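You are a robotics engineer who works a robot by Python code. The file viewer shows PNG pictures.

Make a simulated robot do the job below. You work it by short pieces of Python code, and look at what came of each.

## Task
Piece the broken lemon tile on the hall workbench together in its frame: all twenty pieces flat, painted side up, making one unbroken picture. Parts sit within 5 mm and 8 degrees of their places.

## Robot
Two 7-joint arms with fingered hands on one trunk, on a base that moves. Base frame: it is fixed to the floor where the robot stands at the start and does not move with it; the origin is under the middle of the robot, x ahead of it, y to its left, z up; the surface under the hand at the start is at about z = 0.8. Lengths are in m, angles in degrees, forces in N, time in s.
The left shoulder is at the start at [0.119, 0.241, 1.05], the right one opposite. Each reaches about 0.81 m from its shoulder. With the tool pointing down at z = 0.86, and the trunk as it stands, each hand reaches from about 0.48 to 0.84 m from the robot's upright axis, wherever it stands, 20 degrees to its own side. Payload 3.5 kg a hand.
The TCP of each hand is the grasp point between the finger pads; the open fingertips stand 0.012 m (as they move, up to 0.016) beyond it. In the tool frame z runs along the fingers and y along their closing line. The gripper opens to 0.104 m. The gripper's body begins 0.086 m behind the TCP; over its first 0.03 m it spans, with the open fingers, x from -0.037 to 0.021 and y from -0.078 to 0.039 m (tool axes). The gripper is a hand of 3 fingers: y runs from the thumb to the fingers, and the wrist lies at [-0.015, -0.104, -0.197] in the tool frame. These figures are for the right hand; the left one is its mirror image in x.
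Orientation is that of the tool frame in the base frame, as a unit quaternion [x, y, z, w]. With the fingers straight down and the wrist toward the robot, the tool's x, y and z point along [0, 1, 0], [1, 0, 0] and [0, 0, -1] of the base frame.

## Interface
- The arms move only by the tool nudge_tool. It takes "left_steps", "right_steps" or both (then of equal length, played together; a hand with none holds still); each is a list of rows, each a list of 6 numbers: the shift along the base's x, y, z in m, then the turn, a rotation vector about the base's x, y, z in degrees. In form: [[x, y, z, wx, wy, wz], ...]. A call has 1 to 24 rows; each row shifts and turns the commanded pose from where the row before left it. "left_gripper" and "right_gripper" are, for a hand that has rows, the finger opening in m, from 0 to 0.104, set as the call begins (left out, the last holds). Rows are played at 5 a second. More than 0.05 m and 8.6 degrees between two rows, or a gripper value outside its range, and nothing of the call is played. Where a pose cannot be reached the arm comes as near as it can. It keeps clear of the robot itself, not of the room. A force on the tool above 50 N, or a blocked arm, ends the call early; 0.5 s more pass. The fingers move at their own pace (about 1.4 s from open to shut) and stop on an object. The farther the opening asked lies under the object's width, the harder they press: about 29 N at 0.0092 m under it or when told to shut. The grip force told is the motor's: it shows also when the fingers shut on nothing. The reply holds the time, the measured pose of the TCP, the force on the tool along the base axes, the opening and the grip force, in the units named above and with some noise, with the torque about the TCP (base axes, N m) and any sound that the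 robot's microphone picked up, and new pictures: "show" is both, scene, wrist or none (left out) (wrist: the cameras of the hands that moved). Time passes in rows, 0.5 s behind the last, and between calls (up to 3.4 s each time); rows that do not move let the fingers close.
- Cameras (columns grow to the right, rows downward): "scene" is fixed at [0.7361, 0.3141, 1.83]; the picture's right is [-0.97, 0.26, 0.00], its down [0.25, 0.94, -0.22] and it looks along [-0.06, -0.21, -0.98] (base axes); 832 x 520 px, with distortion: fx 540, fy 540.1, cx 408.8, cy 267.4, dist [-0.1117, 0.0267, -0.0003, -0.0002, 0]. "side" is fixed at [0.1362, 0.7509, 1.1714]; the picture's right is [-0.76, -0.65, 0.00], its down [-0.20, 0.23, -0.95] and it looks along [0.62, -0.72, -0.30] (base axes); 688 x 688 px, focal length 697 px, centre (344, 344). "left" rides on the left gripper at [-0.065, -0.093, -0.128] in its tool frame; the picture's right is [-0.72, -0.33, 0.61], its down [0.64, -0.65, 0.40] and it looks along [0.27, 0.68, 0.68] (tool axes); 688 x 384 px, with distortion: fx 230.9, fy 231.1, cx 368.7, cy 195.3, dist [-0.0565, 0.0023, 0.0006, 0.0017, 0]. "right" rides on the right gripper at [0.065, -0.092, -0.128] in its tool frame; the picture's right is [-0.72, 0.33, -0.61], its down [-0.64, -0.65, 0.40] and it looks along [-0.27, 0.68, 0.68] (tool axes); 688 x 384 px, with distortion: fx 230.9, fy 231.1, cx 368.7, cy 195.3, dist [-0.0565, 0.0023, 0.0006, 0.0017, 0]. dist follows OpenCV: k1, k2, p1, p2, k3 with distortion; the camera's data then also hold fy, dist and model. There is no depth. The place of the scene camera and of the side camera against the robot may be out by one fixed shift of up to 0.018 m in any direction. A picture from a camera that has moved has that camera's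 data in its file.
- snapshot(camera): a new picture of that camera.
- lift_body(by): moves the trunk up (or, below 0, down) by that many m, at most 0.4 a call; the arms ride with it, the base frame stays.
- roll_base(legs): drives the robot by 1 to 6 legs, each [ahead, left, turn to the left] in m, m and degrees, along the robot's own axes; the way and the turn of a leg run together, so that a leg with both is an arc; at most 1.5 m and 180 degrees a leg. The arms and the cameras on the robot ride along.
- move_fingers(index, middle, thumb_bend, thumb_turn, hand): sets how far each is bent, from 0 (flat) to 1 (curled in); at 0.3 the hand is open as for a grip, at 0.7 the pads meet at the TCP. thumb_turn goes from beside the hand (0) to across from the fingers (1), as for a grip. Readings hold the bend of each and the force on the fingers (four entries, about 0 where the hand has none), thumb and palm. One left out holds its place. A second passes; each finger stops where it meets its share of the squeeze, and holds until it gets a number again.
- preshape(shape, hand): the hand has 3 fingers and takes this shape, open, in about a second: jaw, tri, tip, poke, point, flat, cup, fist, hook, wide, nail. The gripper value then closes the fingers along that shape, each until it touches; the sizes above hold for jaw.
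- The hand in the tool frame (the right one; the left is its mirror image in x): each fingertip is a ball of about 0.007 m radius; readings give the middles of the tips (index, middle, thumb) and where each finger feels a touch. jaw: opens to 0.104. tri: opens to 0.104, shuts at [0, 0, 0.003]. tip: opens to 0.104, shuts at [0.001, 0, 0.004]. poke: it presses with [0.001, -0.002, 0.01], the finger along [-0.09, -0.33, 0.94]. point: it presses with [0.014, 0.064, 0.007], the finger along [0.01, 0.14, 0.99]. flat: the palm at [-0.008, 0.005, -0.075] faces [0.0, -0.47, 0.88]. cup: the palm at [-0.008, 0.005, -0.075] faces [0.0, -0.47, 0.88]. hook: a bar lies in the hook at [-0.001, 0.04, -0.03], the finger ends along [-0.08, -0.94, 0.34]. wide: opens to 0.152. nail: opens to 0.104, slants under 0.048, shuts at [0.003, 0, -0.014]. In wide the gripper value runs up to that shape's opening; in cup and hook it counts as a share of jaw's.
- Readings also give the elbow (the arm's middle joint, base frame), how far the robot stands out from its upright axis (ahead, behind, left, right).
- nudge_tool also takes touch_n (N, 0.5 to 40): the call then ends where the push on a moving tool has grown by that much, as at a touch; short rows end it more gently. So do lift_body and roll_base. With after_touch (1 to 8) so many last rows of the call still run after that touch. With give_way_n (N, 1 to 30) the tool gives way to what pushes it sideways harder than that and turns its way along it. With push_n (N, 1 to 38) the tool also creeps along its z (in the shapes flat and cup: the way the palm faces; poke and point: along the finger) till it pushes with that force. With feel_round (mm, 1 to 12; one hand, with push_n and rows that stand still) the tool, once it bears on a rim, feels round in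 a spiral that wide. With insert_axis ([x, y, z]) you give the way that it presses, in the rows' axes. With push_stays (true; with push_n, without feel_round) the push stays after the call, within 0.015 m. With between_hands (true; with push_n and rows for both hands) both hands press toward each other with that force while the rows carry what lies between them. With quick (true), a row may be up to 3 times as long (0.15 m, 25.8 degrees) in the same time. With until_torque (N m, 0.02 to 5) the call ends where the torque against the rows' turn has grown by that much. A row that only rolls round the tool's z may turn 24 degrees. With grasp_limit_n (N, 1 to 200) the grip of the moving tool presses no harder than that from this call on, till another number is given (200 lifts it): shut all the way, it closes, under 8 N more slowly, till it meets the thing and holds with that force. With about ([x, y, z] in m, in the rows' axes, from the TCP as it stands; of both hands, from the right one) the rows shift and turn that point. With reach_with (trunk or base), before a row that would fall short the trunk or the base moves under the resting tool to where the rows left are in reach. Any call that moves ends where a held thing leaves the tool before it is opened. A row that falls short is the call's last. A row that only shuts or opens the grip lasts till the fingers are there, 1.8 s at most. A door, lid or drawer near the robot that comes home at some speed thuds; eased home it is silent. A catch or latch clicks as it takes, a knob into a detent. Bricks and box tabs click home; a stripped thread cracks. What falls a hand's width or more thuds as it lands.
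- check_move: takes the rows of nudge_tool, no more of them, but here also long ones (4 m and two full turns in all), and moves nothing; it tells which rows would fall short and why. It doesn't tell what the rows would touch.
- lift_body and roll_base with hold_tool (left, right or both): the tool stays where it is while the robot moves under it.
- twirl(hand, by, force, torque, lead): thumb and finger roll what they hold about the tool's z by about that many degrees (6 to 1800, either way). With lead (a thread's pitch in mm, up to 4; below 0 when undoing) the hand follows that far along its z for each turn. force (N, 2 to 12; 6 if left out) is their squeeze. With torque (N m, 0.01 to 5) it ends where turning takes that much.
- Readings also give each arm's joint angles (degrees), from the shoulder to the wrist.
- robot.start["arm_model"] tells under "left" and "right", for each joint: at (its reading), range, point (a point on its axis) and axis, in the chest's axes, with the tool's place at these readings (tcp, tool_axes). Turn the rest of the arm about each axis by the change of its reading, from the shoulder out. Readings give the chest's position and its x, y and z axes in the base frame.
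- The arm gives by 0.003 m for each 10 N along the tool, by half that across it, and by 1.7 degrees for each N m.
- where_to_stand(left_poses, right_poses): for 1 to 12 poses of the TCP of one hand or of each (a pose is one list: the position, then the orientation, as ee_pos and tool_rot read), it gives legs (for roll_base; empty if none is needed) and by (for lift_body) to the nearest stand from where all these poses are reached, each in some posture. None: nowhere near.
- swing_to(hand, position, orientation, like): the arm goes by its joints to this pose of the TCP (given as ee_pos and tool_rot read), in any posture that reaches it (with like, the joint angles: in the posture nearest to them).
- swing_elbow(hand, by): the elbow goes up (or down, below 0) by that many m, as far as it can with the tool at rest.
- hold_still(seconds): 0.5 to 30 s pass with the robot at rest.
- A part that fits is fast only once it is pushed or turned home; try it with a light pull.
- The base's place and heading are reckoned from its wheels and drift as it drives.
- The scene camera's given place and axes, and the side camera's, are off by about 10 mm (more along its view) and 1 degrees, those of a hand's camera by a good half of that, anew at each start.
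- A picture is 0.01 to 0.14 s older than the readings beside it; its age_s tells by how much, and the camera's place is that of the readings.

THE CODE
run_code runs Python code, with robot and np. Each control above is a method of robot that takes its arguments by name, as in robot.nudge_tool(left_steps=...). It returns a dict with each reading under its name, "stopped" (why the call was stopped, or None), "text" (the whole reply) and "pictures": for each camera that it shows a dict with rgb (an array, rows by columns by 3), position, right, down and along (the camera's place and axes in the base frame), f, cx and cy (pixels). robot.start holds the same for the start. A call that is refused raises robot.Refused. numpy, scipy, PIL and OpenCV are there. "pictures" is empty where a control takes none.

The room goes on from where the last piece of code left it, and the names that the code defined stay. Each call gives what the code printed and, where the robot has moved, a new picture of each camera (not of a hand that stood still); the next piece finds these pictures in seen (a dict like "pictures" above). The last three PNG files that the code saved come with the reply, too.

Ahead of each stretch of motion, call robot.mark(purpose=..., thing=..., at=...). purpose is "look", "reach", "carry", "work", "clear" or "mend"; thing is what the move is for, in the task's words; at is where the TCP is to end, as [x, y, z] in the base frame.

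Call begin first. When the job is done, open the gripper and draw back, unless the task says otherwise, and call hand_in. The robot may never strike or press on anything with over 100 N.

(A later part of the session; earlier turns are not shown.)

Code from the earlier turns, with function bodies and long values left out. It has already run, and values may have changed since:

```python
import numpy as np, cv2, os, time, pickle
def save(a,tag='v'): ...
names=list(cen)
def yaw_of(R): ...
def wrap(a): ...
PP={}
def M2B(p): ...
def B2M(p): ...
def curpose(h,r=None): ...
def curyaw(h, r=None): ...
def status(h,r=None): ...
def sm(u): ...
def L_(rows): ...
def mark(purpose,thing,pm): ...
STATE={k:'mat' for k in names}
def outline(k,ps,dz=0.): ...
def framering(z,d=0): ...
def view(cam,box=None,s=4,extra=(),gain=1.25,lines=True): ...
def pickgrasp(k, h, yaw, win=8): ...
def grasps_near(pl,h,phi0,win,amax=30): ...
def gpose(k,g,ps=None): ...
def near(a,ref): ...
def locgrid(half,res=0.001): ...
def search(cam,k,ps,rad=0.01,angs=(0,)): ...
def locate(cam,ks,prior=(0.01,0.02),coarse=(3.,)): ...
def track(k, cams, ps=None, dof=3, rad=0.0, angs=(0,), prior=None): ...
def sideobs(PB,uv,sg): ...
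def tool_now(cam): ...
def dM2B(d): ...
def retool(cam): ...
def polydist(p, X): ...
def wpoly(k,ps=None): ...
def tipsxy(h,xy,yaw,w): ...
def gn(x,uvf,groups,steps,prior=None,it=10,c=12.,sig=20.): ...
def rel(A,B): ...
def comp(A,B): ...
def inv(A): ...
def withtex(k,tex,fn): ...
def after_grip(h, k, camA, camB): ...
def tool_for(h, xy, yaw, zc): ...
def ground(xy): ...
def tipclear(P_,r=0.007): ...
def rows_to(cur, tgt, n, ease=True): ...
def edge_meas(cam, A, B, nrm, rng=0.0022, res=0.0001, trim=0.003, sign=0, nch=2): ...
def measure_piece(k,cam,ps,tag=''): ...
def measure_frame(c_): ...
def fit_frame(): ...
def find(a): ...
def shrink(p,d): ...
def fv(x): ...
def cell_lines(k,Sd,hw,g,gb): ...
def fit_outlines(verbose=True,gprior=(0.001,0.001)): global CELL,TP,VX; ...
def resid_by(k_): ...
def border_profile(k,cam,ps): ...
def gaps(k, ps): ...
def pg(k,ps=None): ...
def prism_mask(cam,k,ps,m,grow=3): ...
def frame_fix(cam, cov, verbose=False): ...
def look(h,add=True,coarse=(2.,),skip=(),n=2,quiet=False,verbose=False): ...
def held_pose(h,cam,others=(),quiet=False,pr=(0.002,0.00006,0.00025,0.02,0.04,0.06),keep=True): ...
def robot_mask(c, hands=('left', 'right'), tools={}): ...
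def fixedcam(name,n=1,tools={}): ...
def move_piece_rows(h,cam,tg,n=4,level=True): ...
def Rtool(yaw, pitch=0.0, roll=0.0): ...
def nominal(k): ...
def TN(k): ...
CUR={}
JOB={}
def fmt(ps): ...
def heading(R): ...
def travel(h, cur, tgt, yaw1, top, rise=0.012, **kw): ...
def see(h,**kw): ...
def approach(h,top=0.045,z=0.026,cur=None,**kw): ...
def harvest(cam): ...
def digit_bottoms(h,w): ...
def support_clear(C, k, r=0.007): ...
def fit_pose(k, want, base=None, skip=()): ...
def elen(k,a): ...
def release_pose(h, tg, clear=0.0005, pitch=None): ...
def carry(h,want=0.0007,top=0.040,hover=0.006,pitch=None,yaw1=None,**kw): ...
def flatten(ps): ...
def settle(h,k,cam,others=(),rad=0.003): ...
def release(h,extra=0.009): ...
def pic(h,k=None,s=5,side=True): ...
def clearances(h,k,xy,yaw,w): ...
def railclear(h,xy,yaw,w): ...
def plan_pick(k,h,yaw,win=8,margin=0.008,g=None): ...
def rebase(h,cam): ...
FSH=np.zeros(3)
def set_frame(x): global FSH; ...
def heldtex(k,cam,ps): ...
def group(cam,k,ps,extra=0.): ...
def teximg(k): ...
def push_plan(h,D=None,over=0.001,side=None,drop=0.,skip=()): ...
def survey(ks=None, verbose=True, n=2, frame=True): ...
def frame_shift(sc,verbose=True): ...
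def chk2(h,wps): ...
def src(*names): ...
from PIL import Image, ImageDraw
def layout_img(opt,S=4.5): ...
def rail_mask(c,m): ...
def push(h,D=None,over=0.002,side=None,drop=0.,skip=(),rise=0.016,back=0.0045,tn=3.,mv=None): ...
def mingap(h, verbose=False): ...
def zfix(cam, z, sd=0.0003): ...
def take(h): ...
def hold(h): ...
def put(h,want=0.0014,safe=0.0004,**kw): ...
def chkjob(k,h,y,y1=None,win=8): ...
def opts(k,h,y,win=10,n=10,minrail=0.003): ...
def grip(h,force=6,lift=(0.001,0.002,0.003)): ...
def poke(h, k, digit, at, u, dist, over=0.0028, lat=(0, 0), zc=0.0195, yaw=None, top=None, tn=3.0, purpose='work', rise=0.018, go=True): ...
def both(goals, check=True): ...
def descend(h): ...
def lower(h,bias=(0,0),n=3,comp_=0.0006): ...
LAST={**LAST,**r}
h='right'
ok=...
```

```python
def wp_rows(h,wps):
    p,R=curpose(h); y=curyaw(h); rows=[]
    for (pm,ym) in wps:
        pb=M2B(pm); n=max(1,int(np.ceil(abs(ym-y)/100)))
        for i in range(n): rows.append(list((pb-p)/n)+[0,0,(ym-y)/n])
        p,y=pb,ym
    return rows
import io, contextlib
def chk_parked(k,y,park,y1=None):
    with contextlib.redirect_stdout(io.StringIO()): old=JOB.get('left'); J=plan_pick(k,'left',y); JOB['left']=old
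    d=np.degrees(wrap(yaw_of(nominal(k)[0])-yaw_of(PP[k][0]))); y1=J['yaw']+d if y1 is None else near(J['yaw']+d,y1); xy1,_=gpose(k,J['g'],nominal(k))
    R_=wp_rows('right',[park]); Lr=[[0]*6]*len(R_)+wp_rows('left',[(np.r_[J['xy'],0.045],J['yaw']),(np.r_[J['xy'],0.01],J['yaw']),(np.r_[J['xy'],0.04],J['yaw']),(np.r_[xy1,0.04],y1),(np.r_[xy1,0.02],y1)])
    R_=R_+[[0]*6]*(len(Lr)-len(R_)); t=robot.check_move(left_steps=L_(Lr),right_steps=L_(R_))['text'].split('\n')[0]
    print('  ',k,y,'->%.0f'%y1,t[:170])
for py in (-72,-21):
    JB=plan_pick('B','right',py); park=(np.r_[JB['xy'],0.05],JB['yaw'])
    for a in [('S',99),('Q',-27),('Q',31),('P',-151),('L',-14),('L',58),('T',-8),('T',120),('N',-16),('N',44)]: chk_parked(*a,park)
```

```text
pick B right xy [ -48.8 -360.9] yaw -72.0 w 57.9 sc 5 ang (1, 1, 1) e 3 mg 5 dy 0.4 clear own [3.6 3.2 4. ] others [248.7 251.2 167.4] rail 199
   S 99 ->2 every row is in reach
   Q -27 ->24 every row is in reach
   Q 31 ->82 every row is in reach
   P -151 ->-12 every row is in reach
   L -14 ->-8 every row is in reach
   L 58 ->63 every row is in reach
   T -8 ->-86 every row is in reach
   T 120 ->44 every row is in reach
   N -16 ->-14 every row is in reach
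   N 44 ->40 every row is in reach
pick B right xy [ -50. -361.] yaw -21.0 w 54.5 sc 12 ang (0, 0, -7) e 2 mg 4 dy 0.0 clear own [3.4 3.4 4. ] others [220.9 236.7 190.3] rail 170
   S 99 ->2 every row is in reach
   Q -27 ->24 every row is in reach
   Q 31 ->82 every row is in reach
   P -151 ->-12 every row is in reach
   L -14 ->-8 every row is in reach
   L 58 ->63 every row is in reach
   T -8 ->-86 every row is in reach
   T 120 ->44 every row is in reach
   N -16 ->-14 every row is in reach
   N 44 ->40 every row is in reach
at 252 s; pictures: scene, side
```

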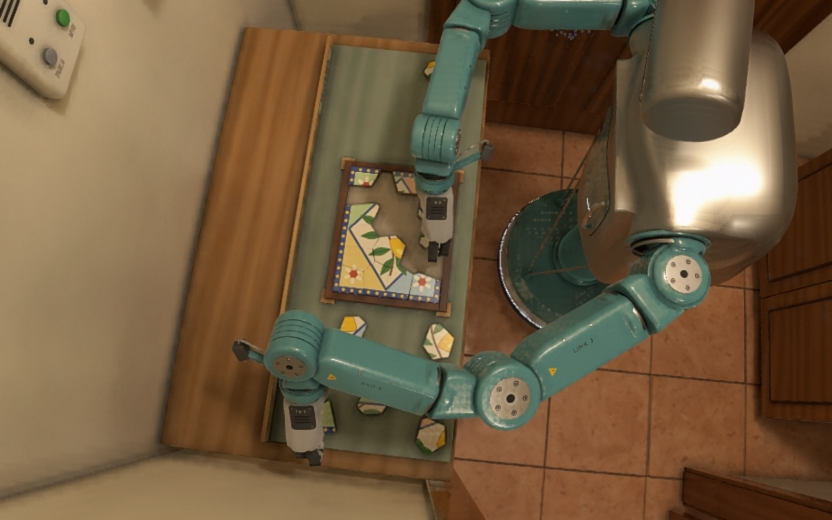

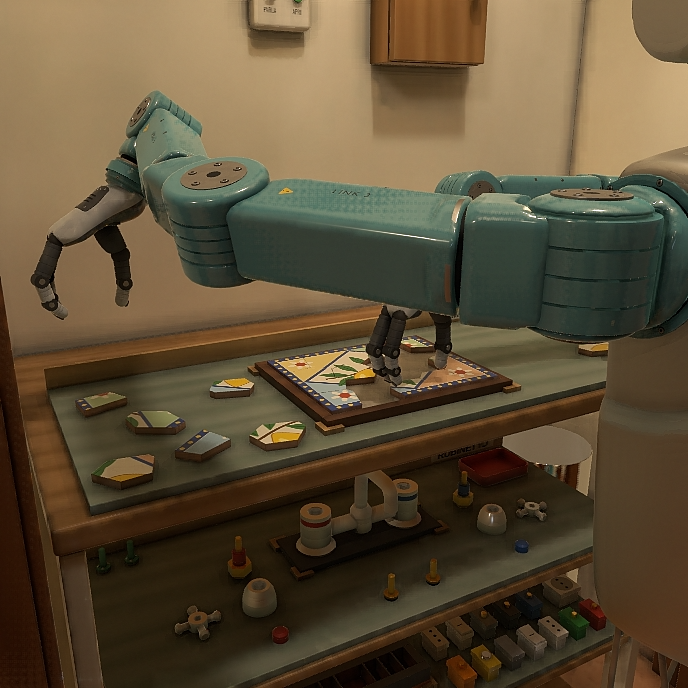

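```python
PP['E']=fit_pose('E',0.0,skip=('D',))
JB=plan_pick('B','right',-21); JS=plan_pick('S','left',99)
mark('reach',TN('S'),np.r_[JS['xy'],0.011])
r=both({'left':(JS['xy'],JS['yaw'],0.026,0.0,JS['w']),'right':(JB['xy'],JB['yaw'],0.045,0.05,JB['w'])})
if r:
    see('right'); h='left'; cam=see(h); harvest(cam); harvest(CUR['right']); status('right'); status(h); print((cam.tool[1][:2]-JS['xy'])*1e3)
    sc=survey(frame=False); pg('D'); pg('E'); pg('S',fit_pose('S',0.002)); pg('P',fit_pose('P',0.002)); pic(h,side=True)
```

```text
pick B right xy [ -50. -361.] yaw -21.0 w 54.5 sc 12 ang (0, 0, -7) e 2 mg 4 dy 0.0 clear own [3.4 3.4 4. ] others [220.9 236.7 190.3] rail 170
pick S left xy [ 89.  360.1] yaw 99.0 w 51.6 sc 21 ang (-2, -2, -20) e -1 mg 11 dy 0.6 clear own [3.7 3.1 3.7] others [81.7 68.6 59.7] rail 76
 rows 16 every row is in reach
  >> left joints allow a turn about the tool's z of: [150.0, -20.0] / right joints allow a turn about the tool's z of: [80.0, -260.0]
 look right tcp [ -47.62 -361.55   44.55] sd [0.43 0.56 0.91] yaw -20.62 tilt [-0.   0.2] vs pred [1.4 1.  0.1] B fr 0
 look left tcp [ 88.55 359.11  27.28] sd [0.3  0.18 0.34] yaw 98.92 tilt [-0.1 -0.2] vs pred [-0.2  0.3 -0.6] SQT fr 0
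 right t255.7 pM [ -49.2 -362.4   46.2] yaw -20.7 F [-0.6, -1.0, -0.1] w 0.0634 grip 0.0 ff [0.0, 0.0, 0.1, 0.0, 0.1] q [109, 51, -95, 134, 54, -95, 102] elb [-0.22 -0.62  0.26]
 left t255.7 pM [ 87.  357.7  28.5] yaw 99.0 F [-0.1, -0.2, 0.1] w 0.0603 grip 0.0 ff [0.1, 0.0, 0.0, 0.0, 0.0] q [92, 43, -69, 57, 39, -106, 103] elb [-0.19  0.28  0.21]
[-0.47062012 -1.02162495]
 survey A(-0.01 -0.01 0.00|0.98) C(0.00 -0.01 -0.03|0.95) D(-0.21 -0.35 0.16|0.97) E(0.43 0.12 0.80|0.96) F(0.00 -0.01 -0.00|0.97) G(-0.00 0.00 0.01|0.98) H(0.00 -0.00 -0.01|0.95) I(0.00 -0.01 0.00|0.95) J(0.00 -0.00 0.02|0.96) K(0.00 -0.00 -0.00|0.96) M(-0.00 0.00 -0.01|0.98) O(-0.06 -0.09 0.15|0.97) R(0.01 0.00 -0.00|0.97)
  gaps D {'E': [-0.21, -0.47], 'bottom': [1.1, -0.02]}
  gaps E {'D': [-0.47, -0.21], 'O': [0.48, -0.16], 'bottom': [0.79, 0.12]}
  gaps S {'H': [2.08, 2.2], 'G': [2.31, 1.98], 'top': [1.84, 2.21]}
  gaps P {'bottom': [2.01, 1.8], 'C': [1.74, 1.69], 'D': [1.46, 1.98]}
at 256 s; pictures: scene, right, left, side, v_095.png
```

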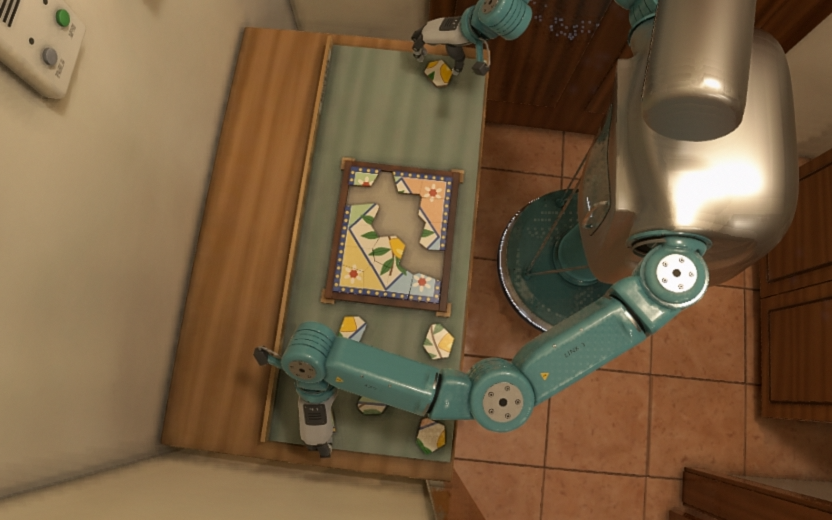

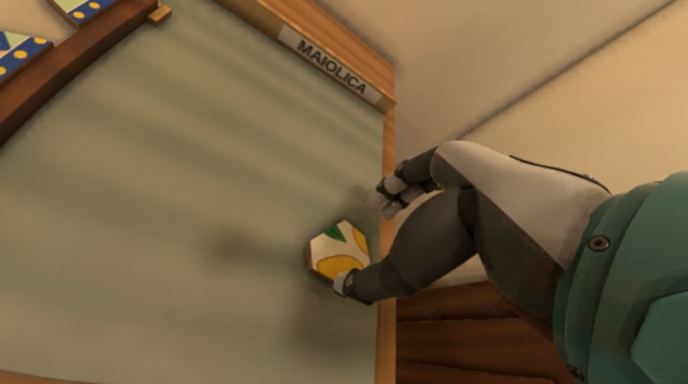

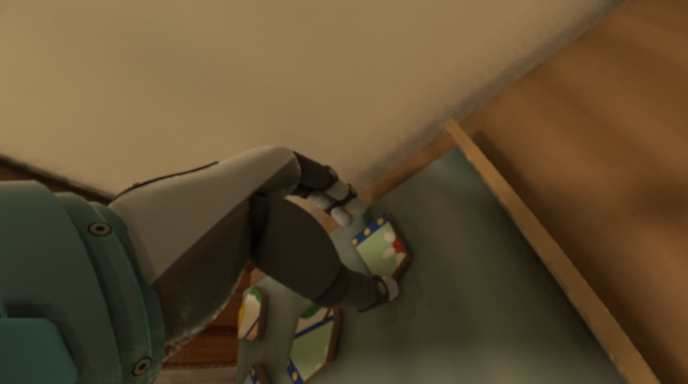

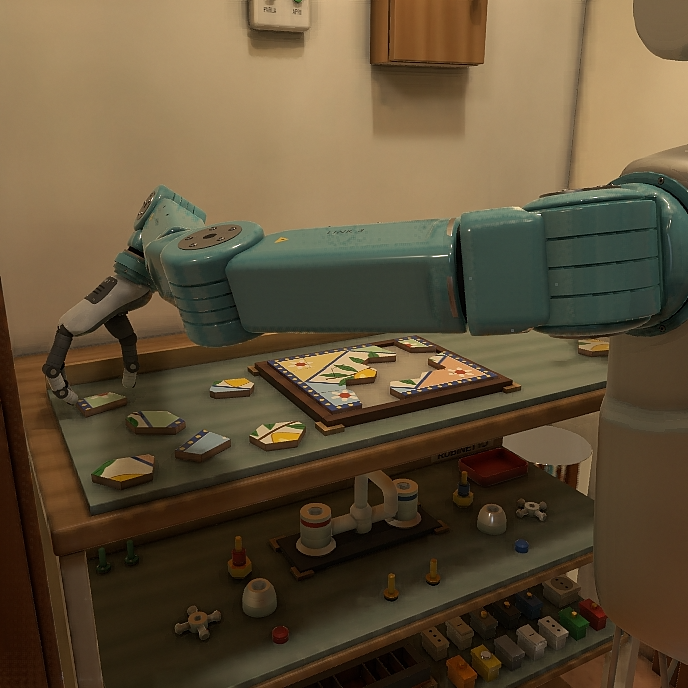

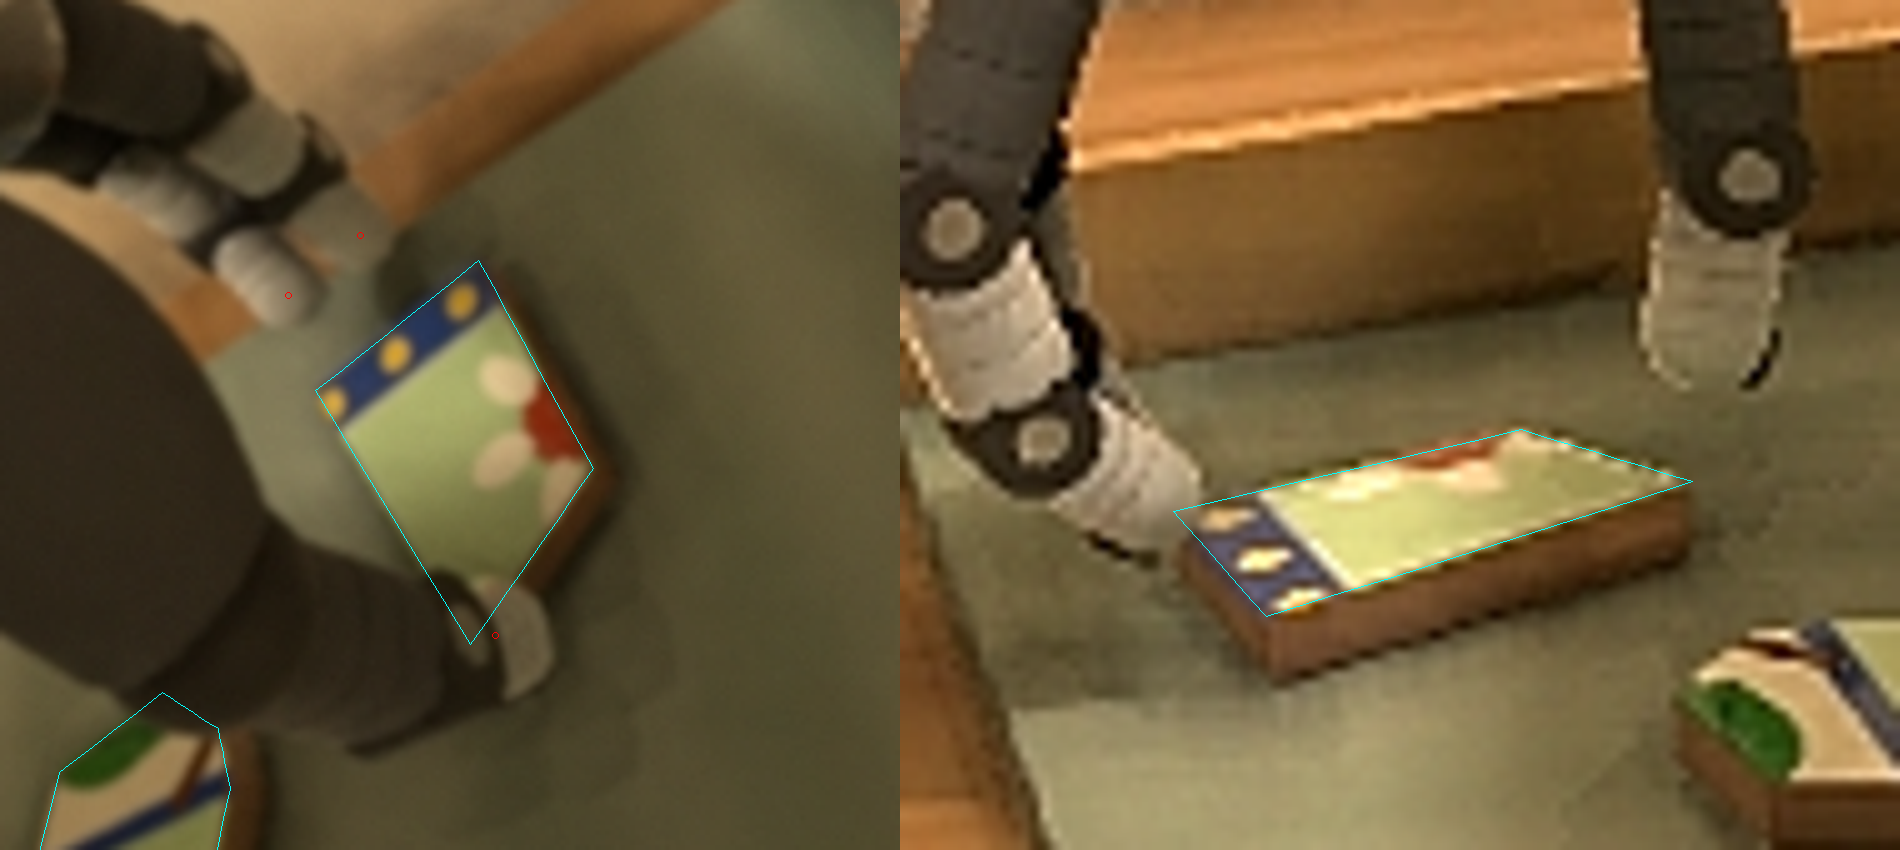

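```python
cr=CUR['right']; sd=fixedcam('side',1)
def vray(c,uv): d=c.ray(np.array([uv],float))[0]; return c.p[:2],d[:2]/np.linalg.norm(d[:2])
for a,b in [((480,123),(584,20)),((640,24),(572,170))]:
    p1,d1=vray(cr,a); p2,d2=vray(sd,b); t=np.linalg.solve(np.c_[d1,-d2],p2-p1); print('room corner',(p1+d1*t[0]).round(3))
save(np.hstack([np.array(Image.fromarray(sc.rgb[0:140,280:660].astype(np.uint8)).resize((1140,420)))]))
print(B2M(LAST['right_elbow']))
```

```text
room corner [ 0.377 -0.716]
room corner [ 0.383 -0.731]
[-0.2180731  -0.61611527  0.25981687]
at 256 s; pictures: v_096.png
```

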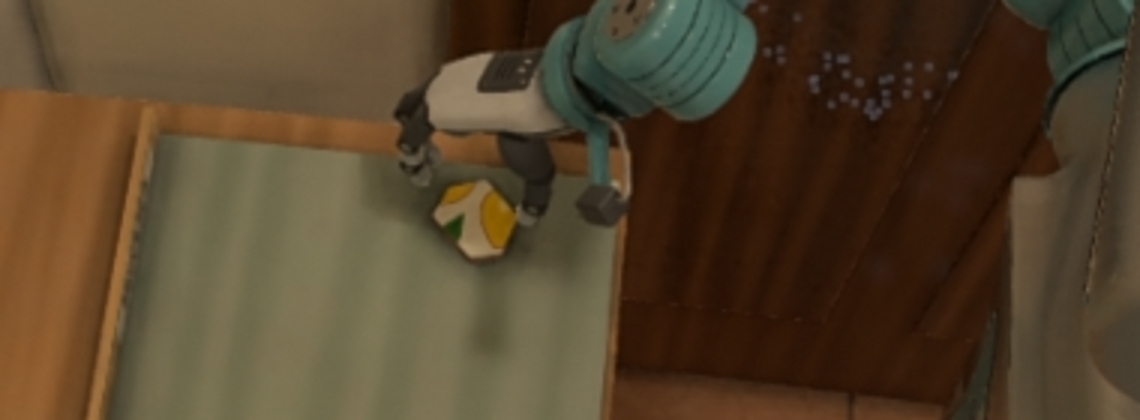

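```python
ok=take(h)
if ok: ok=put(h,want={'top':0.0016,'*':0.0022},yaw1=2,hover=0.0075,safe=0.0005)
pic(h,side=True); status(h)
if ok: push_plan(h,over=0.003)
```

```text
>> left joints allow a turn about the tool's z of: [150.0, -20.0] / a touch in row 10; it went on from row 11
 look left tcp [ 89.87 359.98  10.45] sd [0.36 0.2  0.35] yaw 98.89 tilt [0.3 0.3] vs pred [ 0.2 -0.3  0.3] SQT fr 0
  down: off [ 0.9 -0.2] ff [0.0, 0.0, 0.0, 0.0, 0.5] touch [None, None, [-0.0034, -0.0425, 0.0125]]
  >> left joints allow a turn about the tool's z of: [150.0, -20.0]
  grip w 46.5 ff [3.1, 2.7, 0.0, 0.0, 5.4] touch [[-0.0061, 0.0244, 0.0036], [0.011, 0.0241, 0.0034], [0.0021, -0.0285, 0.0028]]
 look left tcp [ 89.73 359.88  15.53] sd [0.64 0.21 0.53] yaw 98.85 tilt [0.3 0.4] vs pred [ 0.  -0.3  0.9] QT fr 0
 held S xyz [ 87.82 359.16  13.83] yaw 98.72 tilt [0.8 0.2] slip [ 0.41 -2.04  0.24] [0.15 0.79 0.37] ncc [0.99]
  piece in tool [ 2.  -0.4  1.7]
  hold ok tilt 1.2
  gaps S {'H': [2.12, 2.24], 'G': [2.35, 2.01], 'top': [1.42, 1.78]}
  release at xyz [ 75.21 -68.52  22.96] yaw 1.80 tilt [-0.5 -0. ] pitch 0.5 digit clearance [0.8 0.5 4.6] end yaw 2
  >> left joints allow a turn about the tool's z of: [130.0, -110.0]
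  w 46.5 ff [3.4, 2.3, 0.1, 0.0, 5.3] touch [[-0.0062, 0.0225, 0.0041], [0.0116, 0.0236, 0.0043], [0.0019, -0.028, 0.0029]]
 look left tcp [ 74.22 -69.9   32.92] sd [0.11 0.1  0.2 ] yaw 2.34 tilt [ 0.7 -1. ] vs pred [-0.7 -0.2  0. ] RHKML fr 0
 held S xyz [ 73.73 -67.9   31.16] yaw 2.37 tilt [-0.1 -0.6] slip [ 0.05 -0.    0.04] [ 0.19  0.45 -0.17] ncc [0.95]
  gaps S {'H': [3.09, 2.75], 'G': [1.7, 0.78], 'top': [3.13, 3.08]}
  >> left joints allow a turn about the tool's z of: [130.0, -110.0]
 look left tcp [ 75.52 -71.49  24.08] sd [0.12 0.1  0.2 ] yaw 1.51 tilt [ 1.3 -1.8] vs pred [-0.1  0.3 -0.5] RHKM fr 0
  lower cmd [ 0.87 -0.37 -8.2 ] got [ 1.3  -1.58 -8.84] err [-0.12 -0.98 -0.63] F [0.8, -0.2, 0.1] ff [3.4, 2.9, 0.1, 0.0, 5.4]
 held S xyz [ 75.07 -69.45  22.26] yaw 1.79 tilt [-1.   0.3] slip [ 0.1  -0.01  0.06] [-0.16  0.35 -0.43] ncc [0.95]
  gaps S {'H': [1.17, 1.28], 'G': [3.28, 2.94], 'top': [1.48, 1.84]}
  open edges {'H': 9.0, 'G': 9.0, 'top': np.float64(1.48)}
  >> left joints allow a turn about the tool's z of: [130.0, -110.0]
 look left tcp [ 75.47 -71.32  24.15] sd [0.12 0.1  0.2 ] yaw 1.52 tilt [ 1.3 -1.8] vs pred [-0.1  0.4 -0.4] RHKM fr 0
  lies S xyz [ 74.06 -67.82  17.1 ] yaw 2.12 tilt [0. 0.] ncc [0.93] | free xyz [ 74.07 -67.82  17.09] yaw 2.12 tilt [0.1 0.1] [0.93]
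  gaps S {'H': [3.0, 2.86], 'G': [1.61, 0.94], 'top': [2.7, 2.83]}
  drift [-1.09  1.66  0.  ] ff [0.1, 0.2, 0.0, 0.1, 0.0]
 left t266.7 pM [ 75.  -70.9  25. ] yaw 1.5 F [0.4, -0.1, 0.5] w 0.0543 grip 0.1 ff [0.1, 0.2, 0.0, 0.1, 0.0] q [89, 26, -75, 100, 41, -85, 71] elb [-0.15  0.2   0.18]
  push with thumb gap to it [4.9] tip z [20.9 21.4 20.9] need [ 2.37 -0.57] move [ 5.4 -1.2]
at 267 s; pictures: scene, left, side, v_097.png
```

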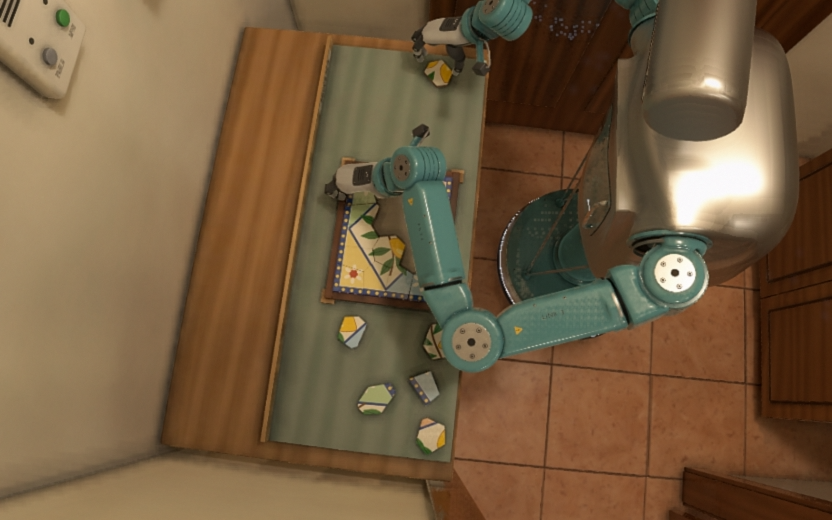

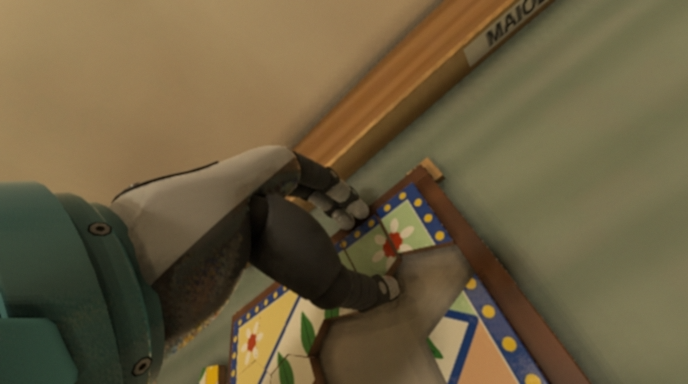

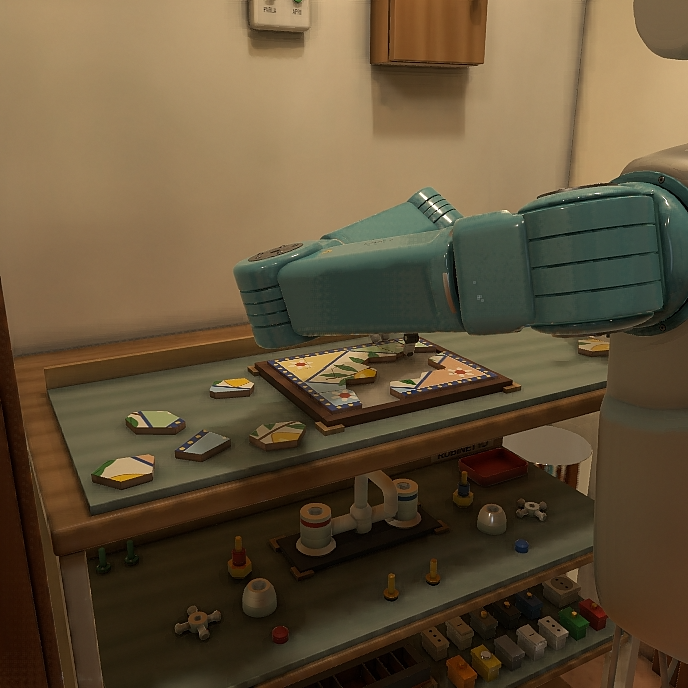

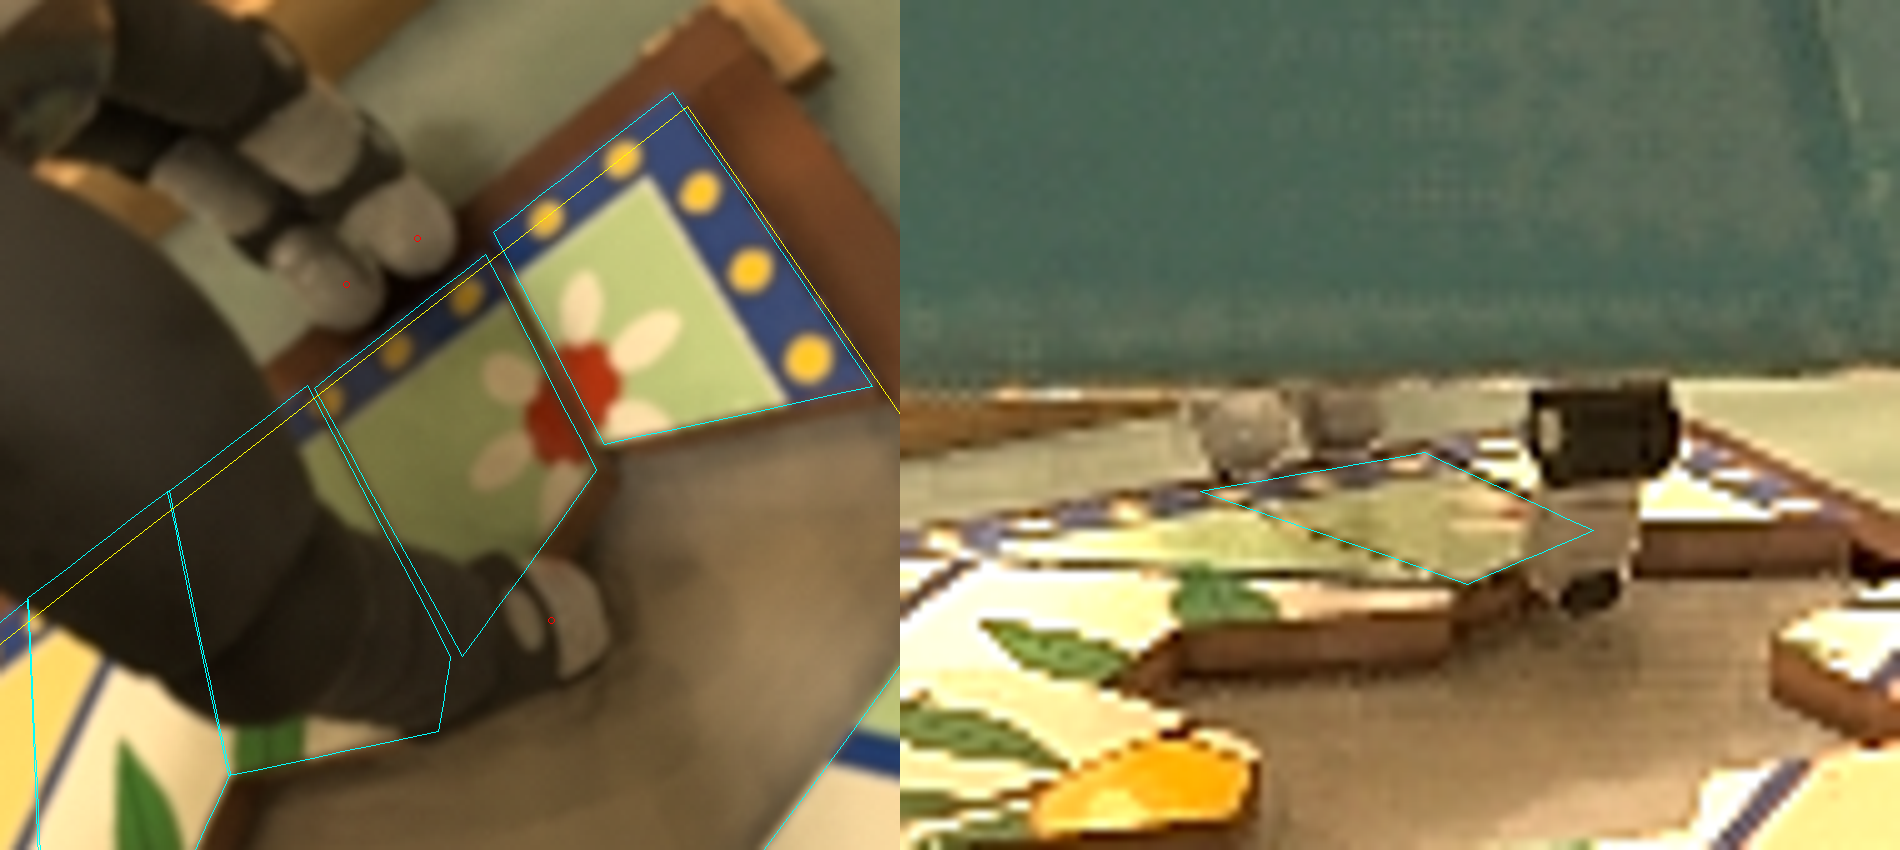

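```python
cam=push(h,over=0.003,tn=3.,mv=(0.0052,-0.0022),drop=-0.0002); STATE['S']='set'; status(h); pic(h,side=False)
gs=opts('Q',h,-27,n=3); gs=opts('Q',h,33,n=3)
pg('Q',fit_pose('Q',0.002)); pg('Q',fit_pose('Q',{'right':0.003,'*':0.002}))
```

```text
push with thumb gap to it [5.] tip z [20.9 21.4 20.9] need [ 2.37 -0.57] move [ 5.4 -1.2]
  >> left joints allow a turn about the tool's z of: [130.0, -100.0]
 look left tcp [ 80.44 -73.26  40.31] sd [0.12 0.1  0.22] yaw 1.54 tilt [ 1.2 -1.7] vs pred [-0.3 -2.  -0.5] RHKM fr 0
  lies S xyz [ 76.56 -67.4   17.1 ] yaw 2.33 tilt [0. 0.] ncc [0.93] | free xyz [ 76.64 -67.36  17.09] yaw 2.45 tilt [ 0.5 -0.6] [0.93]
  gaps S {'H': [3.41, 3.1], 'G': [1.8, 0.92], 'top': [0.29, 0.27]}
  ff [0.1, 0.0, 0.0, 0.0, 0.0]
 left t269.6 pM [ 80.6 -73.5  40.9] yaw 1.5 F [-0.8, 0.6, 1.3] w 0.0553 grip 0.2 ff [0.1, 0.0, 0.0, 0.0, 0.0] q [92, 25, -75, 99, 43, -86, 71] elb [-0.15  0.2   0.19]
0 yaw -27 e 2 w 45.6 sc 4 mg 6.5 dy 0.5 (-2, -2, 2) [61.7 74.3 50. ] rail 123.0
1 yaw -28 e 2 w 45.5 sc 4 mg 6.0 dy 0.2 (-1, -1, 1) [61.3 73.7 50.2] rail 123.1
2 yaw -27 e 1 w 45.6 sc 4 mg 5.5 dy 0.5 (-2, -2, 2) [61.  73.6 49.2] rail 123.4
0 yaw 31 e -2 w 69.2 sc 21 mg 4.1 dy 0.5 (-25, 19, -8) [ 97.  107.   12.1] rail 120.4
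1 yaw 32 e -2 w 69.2 sc 21 mg 4.9 dy 0.2 (-26, 18, -7) [ 97.7 107.1  12. ] rail 120.7
2 yaw 34 e -3 w 69.1 sc 22 mg 4.8 dy 0.5 (-28, 16, -5) [ 98.4 106.9  12. ] rail 121.0
  gaps Q {'G': [2.28, 2.14], 'S': [1.76, 1.82], 'H': [2.24, 2.04], 'right': [1.89, 1.92], 'R': [2.0, 1.94]}
  gaps Q {'G': [1.92, 1.75], 'S': [1.72, 1.68], 'H': [2.59, 2.27], 'right': [2.5, 2.46], 'R': [2.2, 1.99]}
at 270 s; pictures: scene, left, side, v_098.png
```

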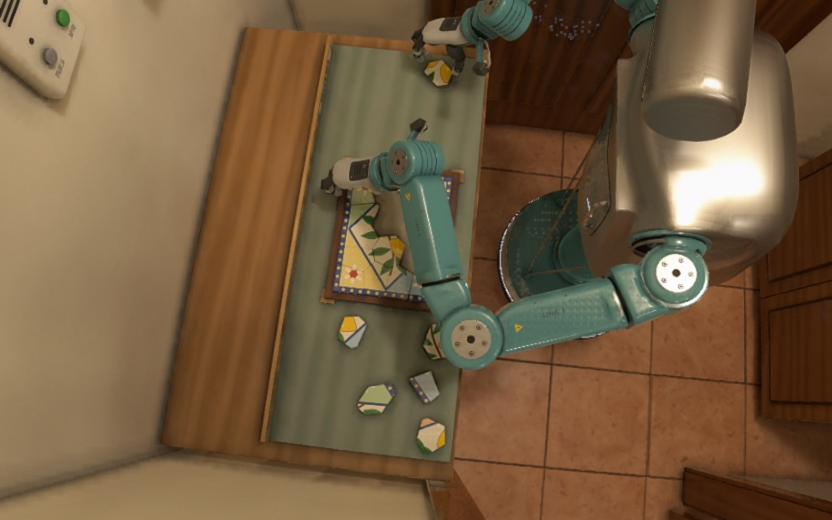

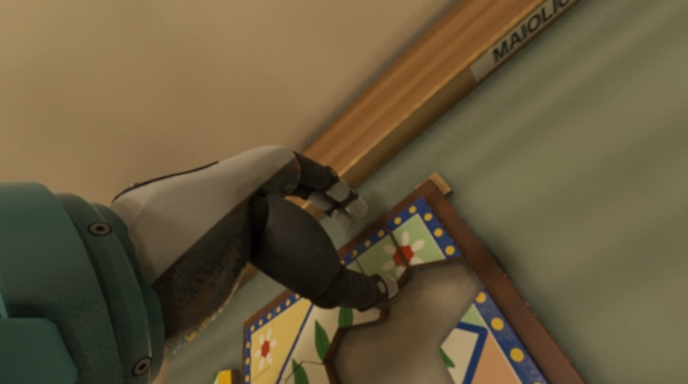

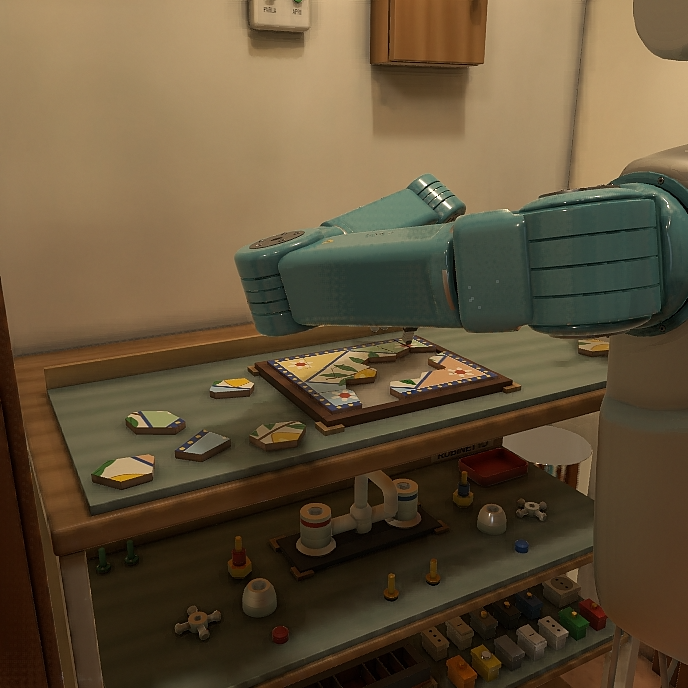

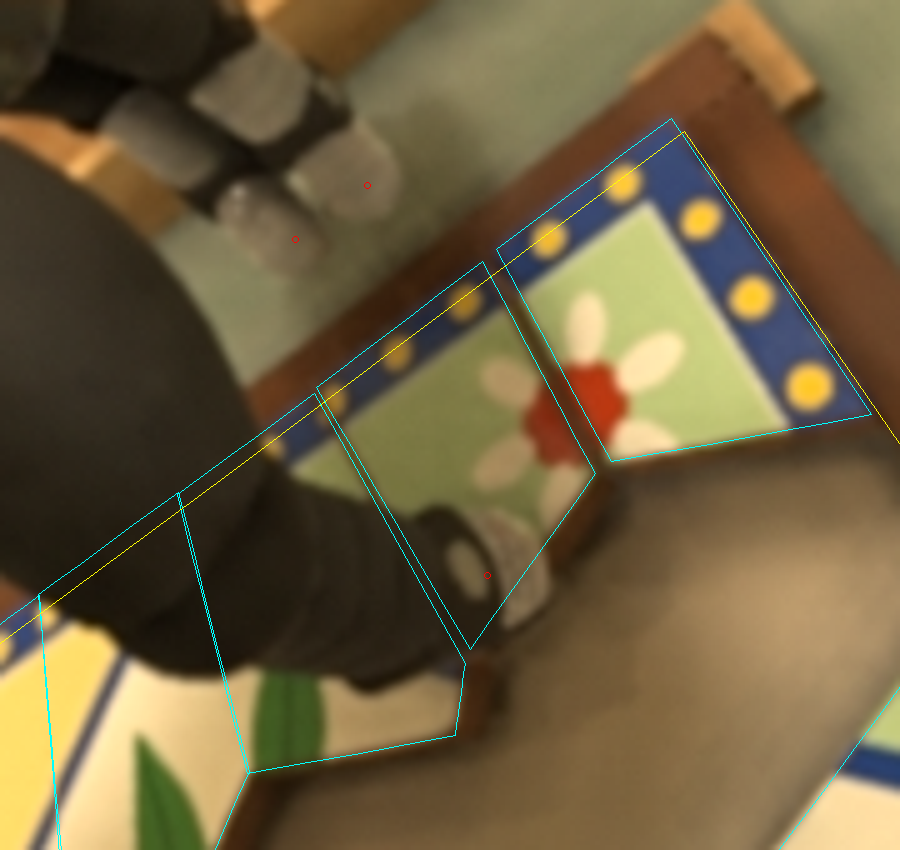

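```python
gs=opts('N',h,42,n=4)
chkjob('N',h,42); cam=approach(h); status(h); sc=survey(frame=False)
def offsets():
    for k in names:
        if STATE[k]=='set':
            d=(PP[k][1]-nominal(k)[1])[:2]*1e3-FSH[:2]*1e3; print('%s(%.1f,%.1f,%.1f°)'%(k,d[0],d[1],np.degrees(wrap(yaw_of(PP[k][0])-yaw_of(nominal(k)[0])))),end=' ')
    print()
offsets(); pg('S'); pg('N',fit_pose('N',{'I':0.0036,'*':0.0018})); pic(h,side=False)
```

```text
0 yaw 42 e 1 w 53.2 sc 10 mg 6.2 dy 0.5 (-2, -2, -9) [30.9 14.6 19.8] rail 234.9
1 yaw 43 e 0 w 52.9 sc 10 mg 5.8 dy 0.8 (-3, -3, -8) [31.1 14.8 18.2] rail 234.7
2 yaw 45 e -1 w 52.8 sc 11 mg 6.0 dy 1.4 (-5, -5, -6) [30.5 14.4 16. ] rail 235.1
3 yaw 44 e 0 w 52.9 sc 11 mg 6.4 dy 1.1 (-4, -4, -7) [30.3 14.1 17.6] rail 235.3
pick N left xy [-106.8  199.6] yaw 42.0 w 53.2 sc 10 ang (-2, -2, -9) e 1 mg 6 dy 0.5 clear own [3.6 3.2 3.9] others [30.9 14.6 19.8] rail 235
   -> 40 left hand would fall short: row 2, 3, 4 (row 2: joint 4 at its end (1 is at the shoulder); short by 0.018 m and 2.0 degrees; another posture of the arm reaches the last pose; with reach_with the robot looks for a place from which the rows are in reach)
  >> left joints allow a turn about the tool's z of: [0.0, -60.0]
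 look left tcp [-106.4   200.09   26.  ] sd [0.11 0.11 0.18] yaw 42.27 tilt [-0.   0.1] vs pred [-0.   1.1 -0.3] CJNAFKMLQ fr 2
  piece off by [ 0.11 -0.05  0.  ] [0.92] hand off by [0.4 0.5]
 left t272.5 pM [-107.4  199.2   26.2] yaw 42.3 F [0.2, 0.1, 0.3] w 0.0594 grip 0.0 ff [0.0, 0.0, 0.0, 0.0, 0.0] q [79, 77, -68, 143, 47, -102, 103] elb [-0.34  0.38  0.22]
 survey A(0.01 -0.00 0.01|0.98) C(0.03 -0.01 0.02|0.94) D(0.01 0.01 -0.02|0.97) E(0.01 -0.00 -0.04|0.96) F(0.00 0.00 0.00|0.97) G(0.02 0.04 0.02|0.97) H(0.01 -0.00 -0.01|0.95) I(0.01 -0.00 -0.00|0.95) J(0.00 0.00 -0.01|0.96) K(0.01 0.00 -0.01|0.96) M(0.01 0.00 0.02|0.98) O(0.01 0.01 -0.01|0.97) R(-0.00 -0.00 0.01|0.97) S(-0.02 -0.08 -0.08|0.97)
A(0.8,0.6,-2.1°) C(1.5,1.1,0.2°) D(-0.1,-1.5,1.1°) E(-0.2,-0.8,0.7°) F(1.4,0.2,-0.9°) G(-0.1,2.8,-0.8°) H(0.7,-0.8,-0.4°) I(0.8,2.0,-0.9°) J(1.9,0.6,-1.3°) K(0.9,1.1,-0.4°) M(1.0,0.7,-0.2°) O(-0.8,-0.6,0.1°) R(-1.5,-0.5,-0.1°) S(0.7,1.9,-0.0°) 
  gaps S {'H': [3.3, 3.05], 'G': [1.86, 1.07], 'top': [0.28, 0.31]}
  gaps N {'G': [0.87, 1.44], 'A': [1.36, 1.08], 'I': [4.04, 4.42]}
at 272 s; pictures: scene, left, side, v_099.png
```

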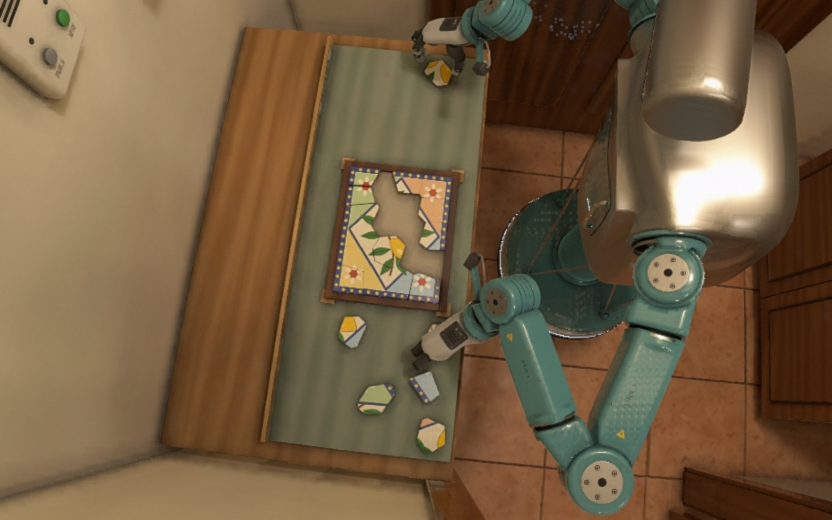

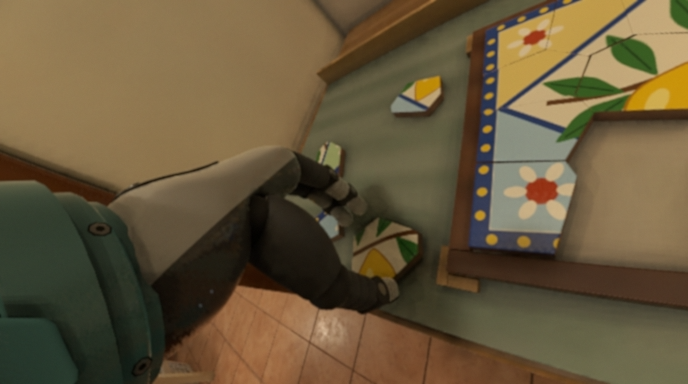

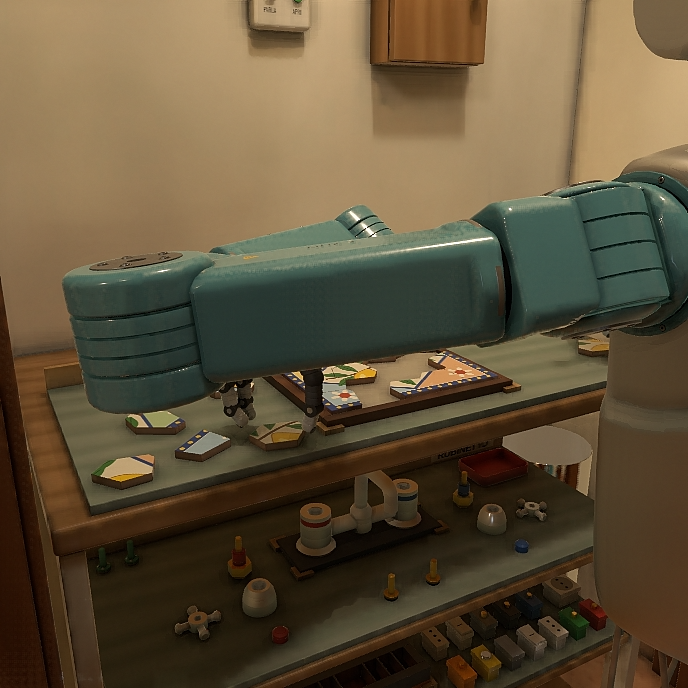

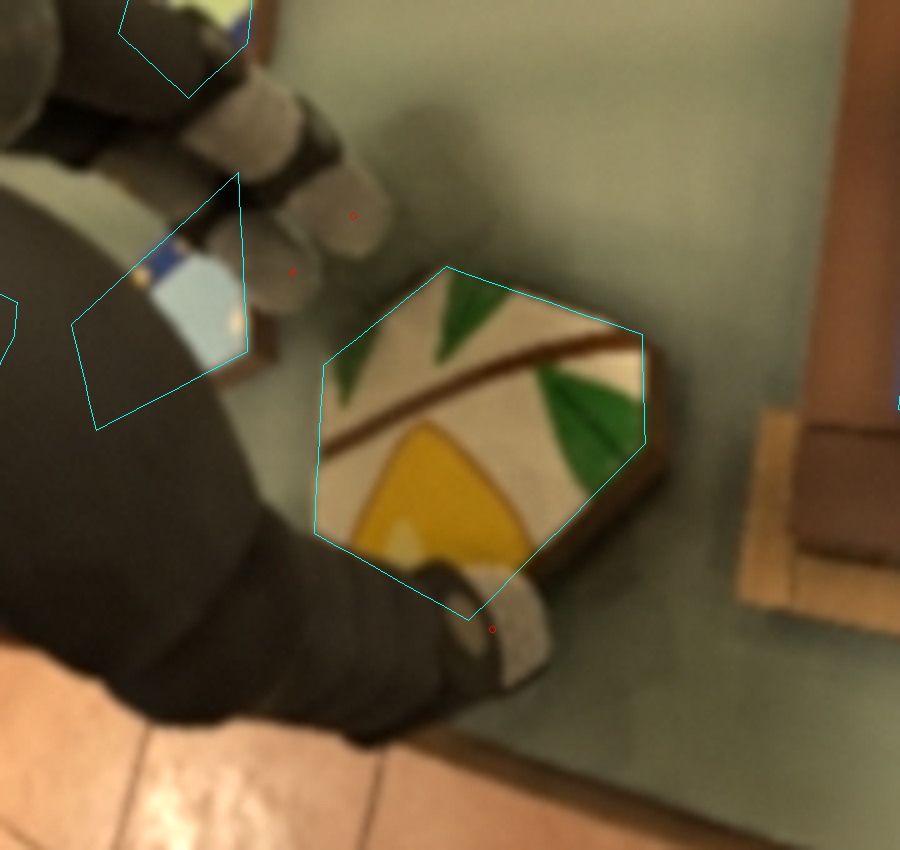

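```python
J=JOB[h]; xy1,_=gpose('N',J['g'],nominal('N'))
print(chk2(h,[(np.r_[J['xy'],0.018],J['yaw']),(np.r_[J['xy'],0.008],J['yaw']),(np.r_[J['xy'],0.016],J['yaw']),(np.r_[J['xy'],0.032],J['yaw']),(np.r_[J['xy']+[0.005,-0.008],0.04],J['yaw']),(np.r_[xy1,0.04],40),(np.r_[xy1,0.025],40)])['text'].split('\n')[0])
```

```text
every row is in reach
at 272 s; pictures: scene, side
```

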